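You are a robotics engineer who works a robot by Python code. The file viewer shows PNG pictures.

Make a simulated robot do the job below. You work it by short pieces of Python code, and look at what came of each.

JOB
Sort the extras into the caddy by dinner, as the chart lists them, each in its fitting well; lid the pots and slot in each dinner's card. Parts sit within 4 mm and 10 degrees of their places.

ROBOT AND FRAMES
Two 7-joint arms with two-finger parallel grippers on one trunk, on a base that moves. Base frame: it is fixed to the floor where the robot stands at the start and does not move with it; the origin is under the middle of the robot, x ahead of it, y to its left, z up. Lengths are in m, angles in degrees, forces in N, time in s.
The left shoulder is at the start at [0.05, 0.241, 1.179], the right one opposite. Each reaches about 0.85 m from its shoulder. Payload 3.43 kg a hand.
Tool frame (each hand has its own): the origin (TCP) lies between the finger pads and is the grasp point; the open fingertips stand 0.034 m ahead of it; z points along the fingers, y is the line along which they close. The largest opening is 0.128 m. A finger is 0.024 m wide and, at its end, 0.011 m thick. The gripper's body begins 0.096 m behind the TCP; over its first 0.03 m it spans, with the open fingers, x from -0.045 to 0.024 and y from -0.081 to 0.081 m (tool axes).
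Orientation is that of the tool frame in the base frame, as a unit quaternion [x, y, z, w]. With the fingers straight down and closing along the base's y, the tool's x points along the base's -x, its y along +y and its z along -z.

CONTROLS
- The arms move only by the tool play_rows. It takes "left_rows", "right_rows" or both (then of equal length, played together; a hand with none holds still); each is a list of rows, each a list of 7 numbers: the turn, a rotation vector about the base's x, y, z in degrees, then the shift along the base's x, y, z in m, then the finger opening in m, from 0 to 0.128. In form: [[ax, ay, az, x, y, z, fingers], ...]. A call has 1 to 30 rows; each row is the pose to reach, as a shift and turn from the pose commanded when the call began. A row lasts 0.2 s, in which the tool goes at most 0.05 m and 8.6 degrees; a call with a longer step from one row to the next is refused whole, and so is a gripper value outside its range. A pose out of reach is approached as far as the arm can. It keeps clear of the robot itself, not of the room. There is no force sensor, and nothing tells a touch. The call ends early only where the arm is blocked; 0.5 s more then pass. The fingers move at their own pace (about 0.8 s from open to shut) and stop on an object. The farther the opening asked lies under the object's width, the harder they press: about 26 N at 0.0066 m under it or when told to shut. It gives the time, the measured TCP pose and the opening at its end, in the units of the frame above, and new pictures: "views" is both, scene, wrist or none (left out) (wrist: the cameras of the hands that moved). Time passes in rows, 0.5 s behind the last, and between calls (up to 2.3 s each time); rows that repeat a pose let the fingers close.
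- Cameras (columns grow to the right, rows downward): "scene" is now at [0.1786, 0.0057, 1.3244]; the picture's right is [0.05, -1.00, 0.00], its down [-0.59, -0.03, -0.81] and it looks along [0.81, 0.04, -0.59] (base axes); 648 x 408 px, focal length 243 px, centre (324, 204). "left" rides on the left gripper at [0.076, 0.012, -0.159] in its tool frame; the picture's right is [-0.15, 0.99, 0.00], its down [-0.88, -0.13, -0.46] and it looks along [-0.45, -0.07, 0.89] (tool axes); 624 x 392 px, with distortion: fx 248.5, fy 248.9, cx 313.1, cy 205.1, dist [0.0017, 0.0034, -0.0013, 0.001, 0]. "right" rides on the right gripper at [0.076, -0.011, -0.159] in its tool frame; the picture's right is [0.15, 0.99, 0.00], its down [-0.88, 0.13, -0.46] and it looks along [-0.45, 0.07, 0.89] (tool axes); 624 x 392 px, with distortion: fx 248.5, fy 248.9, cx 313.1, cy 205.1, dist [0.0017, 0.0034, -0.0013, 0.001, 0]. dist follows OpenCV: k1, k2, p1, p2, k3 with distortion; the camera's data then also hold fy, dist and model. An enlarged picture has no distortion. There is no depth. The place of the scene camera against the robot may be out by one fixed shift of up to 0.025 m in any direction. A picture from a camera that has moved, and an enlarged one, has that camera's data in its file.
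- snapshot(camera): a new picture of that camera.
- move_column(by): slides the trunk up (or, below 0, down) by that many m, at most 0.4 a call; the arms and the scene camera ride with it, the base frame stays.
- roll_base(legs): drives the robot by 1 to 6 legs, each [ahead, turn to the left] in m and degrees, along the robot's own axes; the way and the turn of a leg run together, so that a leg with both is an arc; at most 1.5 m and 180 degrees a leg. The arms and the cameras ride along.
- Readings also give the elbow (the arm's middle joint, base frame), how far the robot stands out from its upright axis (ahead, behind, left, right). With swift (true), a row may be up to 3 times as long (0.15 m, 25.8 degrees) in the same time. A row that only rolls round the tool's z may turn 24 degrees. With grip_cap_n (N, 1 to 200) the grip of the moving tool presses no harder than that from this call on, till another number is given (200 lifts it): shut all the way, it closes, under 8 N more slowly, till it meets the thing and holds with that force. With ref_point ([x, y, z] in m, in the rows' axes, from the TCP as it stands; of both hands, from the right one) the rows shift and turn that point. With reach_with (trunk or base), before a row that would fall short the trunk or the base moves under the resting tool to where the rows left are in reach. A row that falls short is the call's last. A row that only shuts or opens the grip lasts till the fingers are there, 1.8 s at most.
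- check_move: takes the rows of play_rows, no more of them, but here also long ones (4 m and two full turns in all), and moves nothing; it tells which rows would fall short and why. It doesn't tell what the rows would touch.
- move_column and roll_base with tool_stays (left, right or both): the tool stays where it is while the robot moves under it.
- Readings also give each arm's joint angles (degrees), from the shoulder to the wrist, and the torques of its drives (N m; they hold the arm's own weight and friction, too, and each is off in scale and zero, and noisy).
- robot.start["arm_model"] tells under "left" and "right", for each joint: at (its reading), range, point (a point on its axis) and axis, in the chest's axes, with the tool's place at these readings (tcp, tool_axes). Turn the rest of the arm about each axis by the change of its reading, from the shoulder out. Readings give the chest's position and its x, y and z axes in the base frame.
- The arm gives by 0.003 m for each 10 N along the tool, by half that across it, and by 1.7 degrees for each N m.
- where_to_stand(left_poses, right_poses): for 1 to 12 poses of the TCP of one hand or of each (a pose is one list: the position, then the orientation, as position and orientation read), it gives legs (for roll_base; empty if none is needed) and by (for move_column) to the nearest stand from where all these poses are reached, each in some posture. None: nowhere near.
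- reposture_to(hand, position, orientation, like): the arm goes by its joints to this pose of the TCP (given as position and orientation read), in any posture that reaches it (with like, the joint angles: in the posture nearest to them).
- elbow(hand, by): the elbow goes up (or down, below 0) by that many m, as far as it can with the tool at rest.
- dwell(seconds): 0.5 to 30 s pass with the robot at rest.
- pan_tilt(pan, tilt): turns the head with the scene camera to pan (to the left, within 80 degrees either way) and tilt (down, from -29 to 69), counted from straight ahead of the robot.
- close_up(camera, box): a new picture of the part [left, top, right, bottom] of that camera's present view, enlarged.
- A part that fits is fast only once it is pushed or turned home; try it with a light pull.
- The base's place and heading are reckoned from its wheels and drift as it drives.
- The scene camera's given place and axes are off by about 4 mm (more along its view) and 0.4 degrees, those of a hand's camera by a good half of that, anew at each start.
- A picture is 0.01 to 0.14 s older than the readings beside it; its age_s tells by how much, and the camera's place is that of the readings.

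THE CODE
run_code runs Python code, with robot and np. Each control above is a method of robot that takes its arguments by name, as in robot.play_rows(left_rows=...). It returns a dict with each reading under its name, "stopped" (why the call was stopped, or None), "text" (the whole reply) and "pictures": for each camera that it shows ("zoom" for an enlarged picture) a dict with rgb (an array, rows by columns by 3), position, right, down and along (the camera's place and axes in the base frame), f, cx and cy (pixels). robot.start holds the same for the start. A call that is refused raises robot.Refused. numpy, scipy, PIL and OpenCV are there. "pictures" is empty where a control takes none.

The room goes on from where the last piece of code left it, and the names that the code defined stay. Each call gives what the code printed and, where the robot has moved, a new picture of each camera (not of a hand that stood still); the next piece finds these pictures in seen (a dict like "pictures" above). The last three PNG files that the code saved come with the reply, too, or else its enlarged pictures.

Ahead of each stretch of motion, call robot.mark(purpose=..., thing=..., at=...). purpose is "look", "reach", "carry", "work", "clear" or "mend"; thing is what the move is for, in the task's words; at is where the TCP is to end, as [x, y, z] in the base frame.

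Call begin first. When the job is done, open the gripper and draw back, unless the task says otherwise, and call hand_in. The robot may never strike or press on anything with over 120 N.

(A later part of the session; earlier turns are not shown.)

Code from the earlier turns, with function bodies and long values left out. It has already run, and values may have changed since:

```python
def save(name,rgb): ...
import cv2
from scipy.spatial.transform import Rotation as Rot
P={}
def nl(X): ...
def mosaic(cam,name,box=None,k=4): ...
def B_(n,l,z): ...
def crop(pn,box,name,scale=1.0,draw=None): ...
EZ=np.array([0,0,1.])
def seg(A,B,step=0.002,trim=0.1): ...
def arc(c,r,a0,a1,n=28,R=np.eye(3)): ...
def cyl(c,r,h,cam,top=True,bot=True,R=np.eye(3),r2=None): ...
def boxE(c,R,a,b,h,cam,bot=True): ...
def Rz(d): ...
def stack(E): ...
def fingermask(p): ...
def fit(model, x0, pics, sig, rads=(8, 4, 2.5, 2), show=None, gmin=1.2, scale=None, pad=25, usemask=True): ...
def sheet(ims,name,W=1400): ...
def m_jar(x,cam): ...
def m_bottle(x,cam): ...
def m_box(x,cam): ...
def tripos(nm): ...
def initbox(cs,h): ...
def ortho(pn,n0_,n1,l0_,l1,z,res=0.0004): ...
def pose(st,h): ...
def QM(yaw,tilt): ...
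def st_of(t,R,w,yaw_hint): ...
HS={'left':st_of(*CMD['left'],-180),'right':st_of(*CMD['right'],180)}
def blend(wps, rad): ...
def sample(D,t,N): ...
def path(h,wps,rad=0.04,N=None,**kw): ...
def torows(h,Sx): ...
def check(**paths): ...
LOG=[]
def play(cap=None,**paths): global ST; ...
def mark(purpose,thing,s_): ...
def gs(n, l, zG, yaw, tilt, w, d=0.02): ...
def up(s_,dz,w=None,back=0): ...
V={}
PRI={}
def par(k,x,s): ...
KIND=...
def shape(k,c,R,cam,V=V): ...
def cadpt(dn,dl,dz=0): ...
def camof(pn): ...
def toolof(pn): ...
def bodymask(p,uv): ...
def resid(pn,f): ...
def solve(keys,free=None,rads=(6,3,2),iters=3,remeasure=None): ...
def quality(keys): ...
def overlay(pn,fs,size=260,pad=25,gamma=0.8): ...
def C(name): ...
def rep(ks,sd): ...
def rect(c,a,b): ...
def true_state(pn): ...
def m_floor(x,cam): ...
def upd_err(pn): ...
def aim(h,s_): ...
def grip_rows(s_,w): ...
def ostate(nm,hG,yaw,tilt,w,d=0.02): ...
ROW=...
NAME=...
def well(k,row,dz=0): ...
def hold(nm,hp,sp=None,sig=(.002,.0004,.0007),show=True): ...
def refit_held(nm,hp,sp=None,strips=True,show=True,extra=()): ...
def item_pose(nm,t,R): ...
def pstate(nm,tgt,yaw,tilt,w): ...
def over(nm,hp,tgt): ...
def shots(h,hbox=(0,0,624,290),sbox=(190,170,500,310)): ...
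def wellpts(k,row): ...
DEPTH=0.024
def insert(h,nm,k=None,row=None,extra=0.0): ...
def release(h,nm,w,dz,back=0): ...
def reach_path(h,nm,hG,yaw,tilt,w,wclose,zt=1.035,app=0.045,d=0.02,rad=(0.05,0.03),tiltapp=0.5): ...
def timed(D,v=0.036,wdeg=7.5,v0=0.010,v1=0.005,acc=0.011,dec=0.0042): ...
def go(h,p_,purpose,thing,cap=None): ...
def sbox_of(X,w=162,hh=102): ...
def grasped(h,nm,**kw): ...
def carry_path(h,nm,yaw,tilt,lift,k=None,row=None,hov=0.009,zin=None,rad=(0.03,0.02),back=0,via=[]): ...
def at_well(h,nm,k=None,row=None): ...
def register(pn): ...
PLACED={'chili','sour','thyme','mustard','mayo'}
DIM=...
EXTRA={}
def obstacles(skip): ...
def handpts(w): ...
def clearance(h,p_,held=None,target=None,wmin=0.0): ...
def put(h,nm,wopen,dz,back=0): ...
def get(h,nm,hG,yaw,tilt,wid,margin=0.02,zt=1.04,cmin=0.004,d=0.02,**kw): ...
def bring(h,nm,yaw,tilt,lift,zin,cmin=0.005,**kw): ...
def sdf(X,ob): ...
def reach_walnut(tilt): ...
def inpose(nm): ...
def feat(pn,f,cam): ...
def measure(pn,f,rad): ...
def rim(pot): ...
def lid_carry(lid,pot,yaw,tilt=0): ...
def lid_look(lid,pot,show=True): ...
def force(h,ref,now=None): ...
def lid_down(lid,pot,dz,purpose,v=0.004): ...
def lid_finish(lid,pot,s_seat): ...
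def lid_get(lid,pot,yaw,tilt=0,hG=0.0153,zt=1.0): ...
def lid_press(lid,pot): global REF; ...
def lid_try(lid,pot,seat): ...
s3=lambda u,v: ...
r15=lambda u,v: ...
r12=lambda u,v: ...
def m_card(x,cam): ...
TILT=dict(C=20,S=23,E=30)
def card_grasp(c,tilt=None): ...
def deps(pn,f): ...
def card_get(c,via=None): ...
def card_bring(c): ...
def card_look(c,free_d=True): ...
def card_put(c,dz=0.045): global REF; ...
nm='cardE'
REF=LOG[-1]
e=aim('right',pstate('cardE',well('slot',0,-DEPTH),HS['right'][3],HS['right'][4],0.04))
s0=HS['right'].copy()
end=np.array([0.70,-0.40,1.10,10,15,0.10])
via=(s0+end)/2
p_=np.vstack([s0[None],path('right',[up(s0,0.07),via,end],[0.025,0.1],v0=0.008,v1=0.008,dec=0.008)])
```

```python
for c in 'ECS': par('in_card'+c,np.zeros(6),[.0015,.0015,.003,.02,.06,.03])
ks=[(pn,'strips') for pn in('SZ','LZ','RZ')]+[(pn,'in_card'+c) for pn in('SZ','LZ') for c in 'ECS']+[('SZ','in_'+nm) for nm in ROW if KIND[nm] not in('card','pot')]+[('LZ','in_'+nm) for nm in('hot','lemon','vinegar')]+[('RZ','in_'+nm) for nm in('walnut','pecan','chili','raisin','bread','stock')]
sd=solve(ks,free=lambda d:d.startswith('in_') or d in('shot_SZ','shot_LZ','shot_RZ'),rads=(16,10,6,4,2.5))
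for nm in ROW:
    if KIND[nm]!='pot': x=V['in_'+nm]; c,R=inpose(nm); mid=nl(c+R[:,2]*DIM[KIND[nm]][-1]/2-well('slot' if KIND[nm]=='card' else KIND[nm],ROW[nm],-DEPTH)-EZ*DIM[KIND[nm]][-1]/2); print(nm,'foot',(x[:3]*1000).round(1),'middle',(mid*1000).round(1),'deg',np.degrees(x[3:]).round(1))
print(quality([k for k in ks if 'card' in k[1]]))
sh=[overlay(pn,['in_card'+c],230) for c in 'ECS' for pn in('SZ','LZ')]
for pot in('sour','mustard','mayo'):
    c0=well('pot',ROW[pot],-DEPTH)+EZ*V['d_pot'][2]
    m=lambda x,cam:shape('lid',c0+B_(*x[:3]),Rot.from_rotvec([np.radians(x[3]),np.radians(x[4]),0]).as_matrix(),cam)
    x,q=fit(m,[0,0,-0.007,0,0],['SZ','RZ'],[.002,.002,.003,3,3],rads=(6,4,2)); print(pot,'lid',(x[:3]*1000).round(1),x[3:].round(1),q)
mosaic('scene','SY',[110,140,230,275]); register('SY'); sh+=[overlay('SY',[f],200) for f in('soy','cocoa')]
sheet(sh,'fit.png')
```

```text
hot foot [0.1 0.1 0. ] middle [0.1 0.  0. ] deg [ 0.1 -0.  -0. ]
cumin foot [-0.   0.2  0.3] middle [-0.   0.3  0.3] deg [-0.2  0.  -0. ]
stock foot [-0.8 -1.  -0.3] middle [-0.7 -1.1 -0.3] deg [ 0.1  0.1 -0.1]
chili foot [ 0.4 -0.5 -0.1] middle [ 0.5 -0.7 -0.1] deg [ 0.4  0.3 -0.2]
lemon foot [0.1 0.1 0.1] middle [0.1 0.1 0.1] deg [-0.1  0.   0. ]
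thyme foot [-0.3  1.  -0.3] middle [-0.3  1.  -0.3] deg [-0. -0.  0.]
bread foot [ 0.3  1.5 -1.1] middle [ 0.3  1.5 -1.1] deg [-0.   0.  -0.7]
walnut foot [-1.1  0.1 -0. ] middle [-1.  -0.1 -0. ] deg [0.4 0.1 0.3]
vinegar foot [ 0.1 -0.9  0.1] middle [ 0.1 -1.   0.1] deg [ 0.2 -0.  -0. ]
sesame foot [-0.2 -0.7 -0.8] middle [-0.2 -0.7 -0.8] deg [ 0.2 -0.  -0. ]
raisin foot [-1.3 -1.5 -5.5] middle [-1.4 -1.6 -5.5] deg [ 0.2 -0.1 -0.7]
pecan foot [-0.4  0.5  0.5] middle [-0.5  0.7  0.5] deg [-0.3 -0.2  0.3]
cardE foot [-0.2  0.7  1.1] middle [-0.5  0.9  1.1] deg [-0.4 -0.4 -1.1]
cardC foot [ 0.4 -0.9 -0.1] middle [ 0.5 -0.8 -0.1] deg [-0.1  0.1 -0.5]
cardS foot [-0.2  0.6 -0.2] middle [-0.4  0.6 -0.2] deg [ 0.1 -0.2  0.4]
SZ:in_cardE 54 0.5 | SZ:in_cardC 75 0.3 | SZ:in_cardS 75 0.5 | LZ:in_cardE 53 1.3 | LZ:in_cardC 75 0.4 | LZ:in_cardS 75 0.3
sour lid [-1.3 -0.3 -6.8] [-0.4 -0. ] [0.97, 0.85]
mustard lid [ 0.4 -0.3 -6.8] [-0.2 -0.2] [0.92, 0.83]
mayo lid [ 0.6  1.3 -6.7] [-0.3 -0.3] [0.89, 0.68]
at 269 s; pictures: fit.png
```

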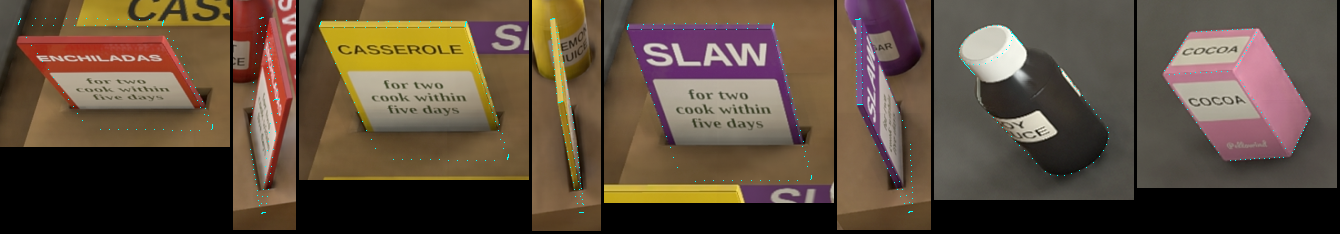

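```python
V['in_cardE'][:]=[0.001,0.0005,0,0,np.radians(-6),0]; PRI['in_cardE']=(V['in_cardE'].copy(),np.array([.0015,.0015,.002,.02,.06,.03]))
V['in_raisin'][:]=0
ks=[('SZ','in_cardE'),('LZ','in_cardE'),('SZ','in_raisin'),('RZ','in_raisin'),('R57','in_raisin')]
sd=solve(ks,free=lambda d:d.startswith('in_'),rads=(5,3,2)); print(quality(ks))
for nm in ['cardE','raisin']:
    x=V['in_'+nm]; c,R=inpose(nm); H=DIM[KIND[nm]][-1]; w0=well('slot' if KIND[nm]=='card' else KIND[nm],ROW[nm],-DEPTH)
    print(nm,'foot',(x[:3]*1000).round(1),'middle',(nl(c+R[:,2]*H/2-w0-EZ*H/2)*1000).round(1),'top',(nl(c+R[:,2]*H-w0-EZ*H)*1000).round(1),'deg',np.degrees(x[3:]).round(1),'sd',np.degrees(sd['in_'+nm][3:]).round(2))
sheet([overlay(pn,[f],380) for pn,f in ks],'fit.png')
```

```text
SZ:in_cardE 75 0.3 | LZ:in_cardE 75 0.1 | SZ:in_raisin 69 0.5 | RZ:in_raisin 1 0.1 | R57:in_raisin 66 0.7
cardE foot [0.8 0.4 0. ] middle [-2.9  0.3 -0.1] top [-6.6  0.3 -0.3] deg [ 0.1 -5.3  0.1] sd [0.26 0.32 0.25]
raisin foot [-1.  -0.9 -0.1] middle [-1.1 -0.7 -0.1] top [-1.2 -0.6 -0.1] deg [-0.2 -0.2  0.5] sd [0.35 0.42 0.38]
at 269 s; pictures: fit.png
```

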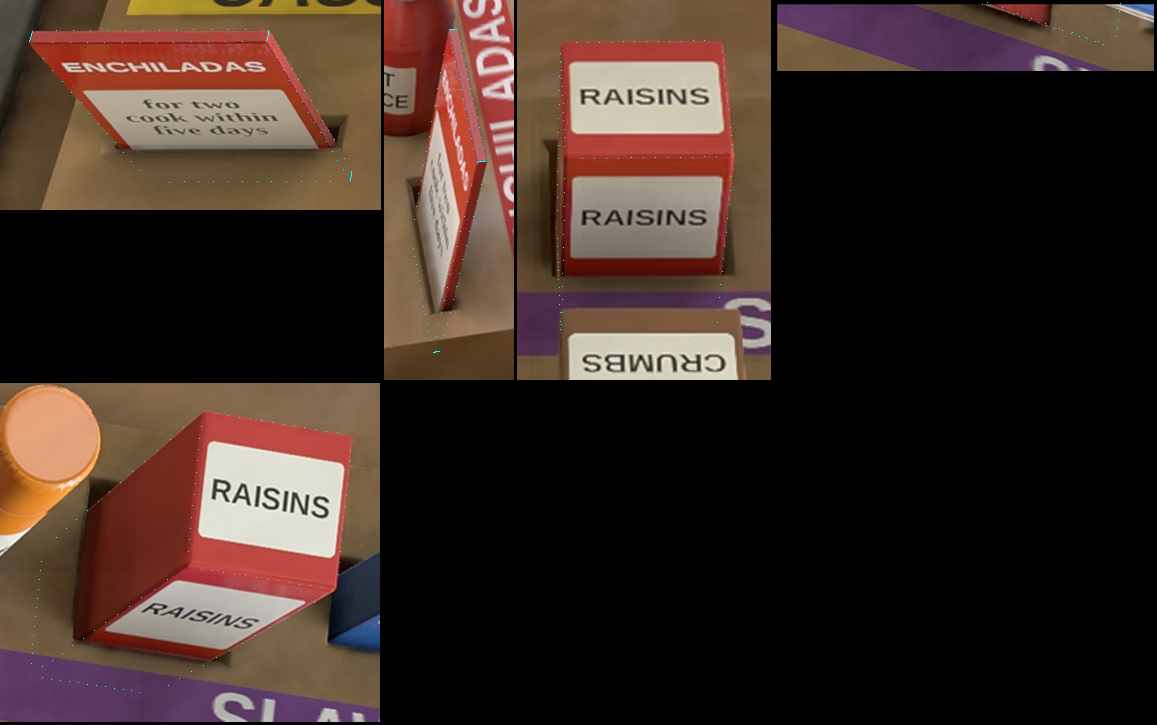

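Request:
hand_in()

```text
Handed in.
```

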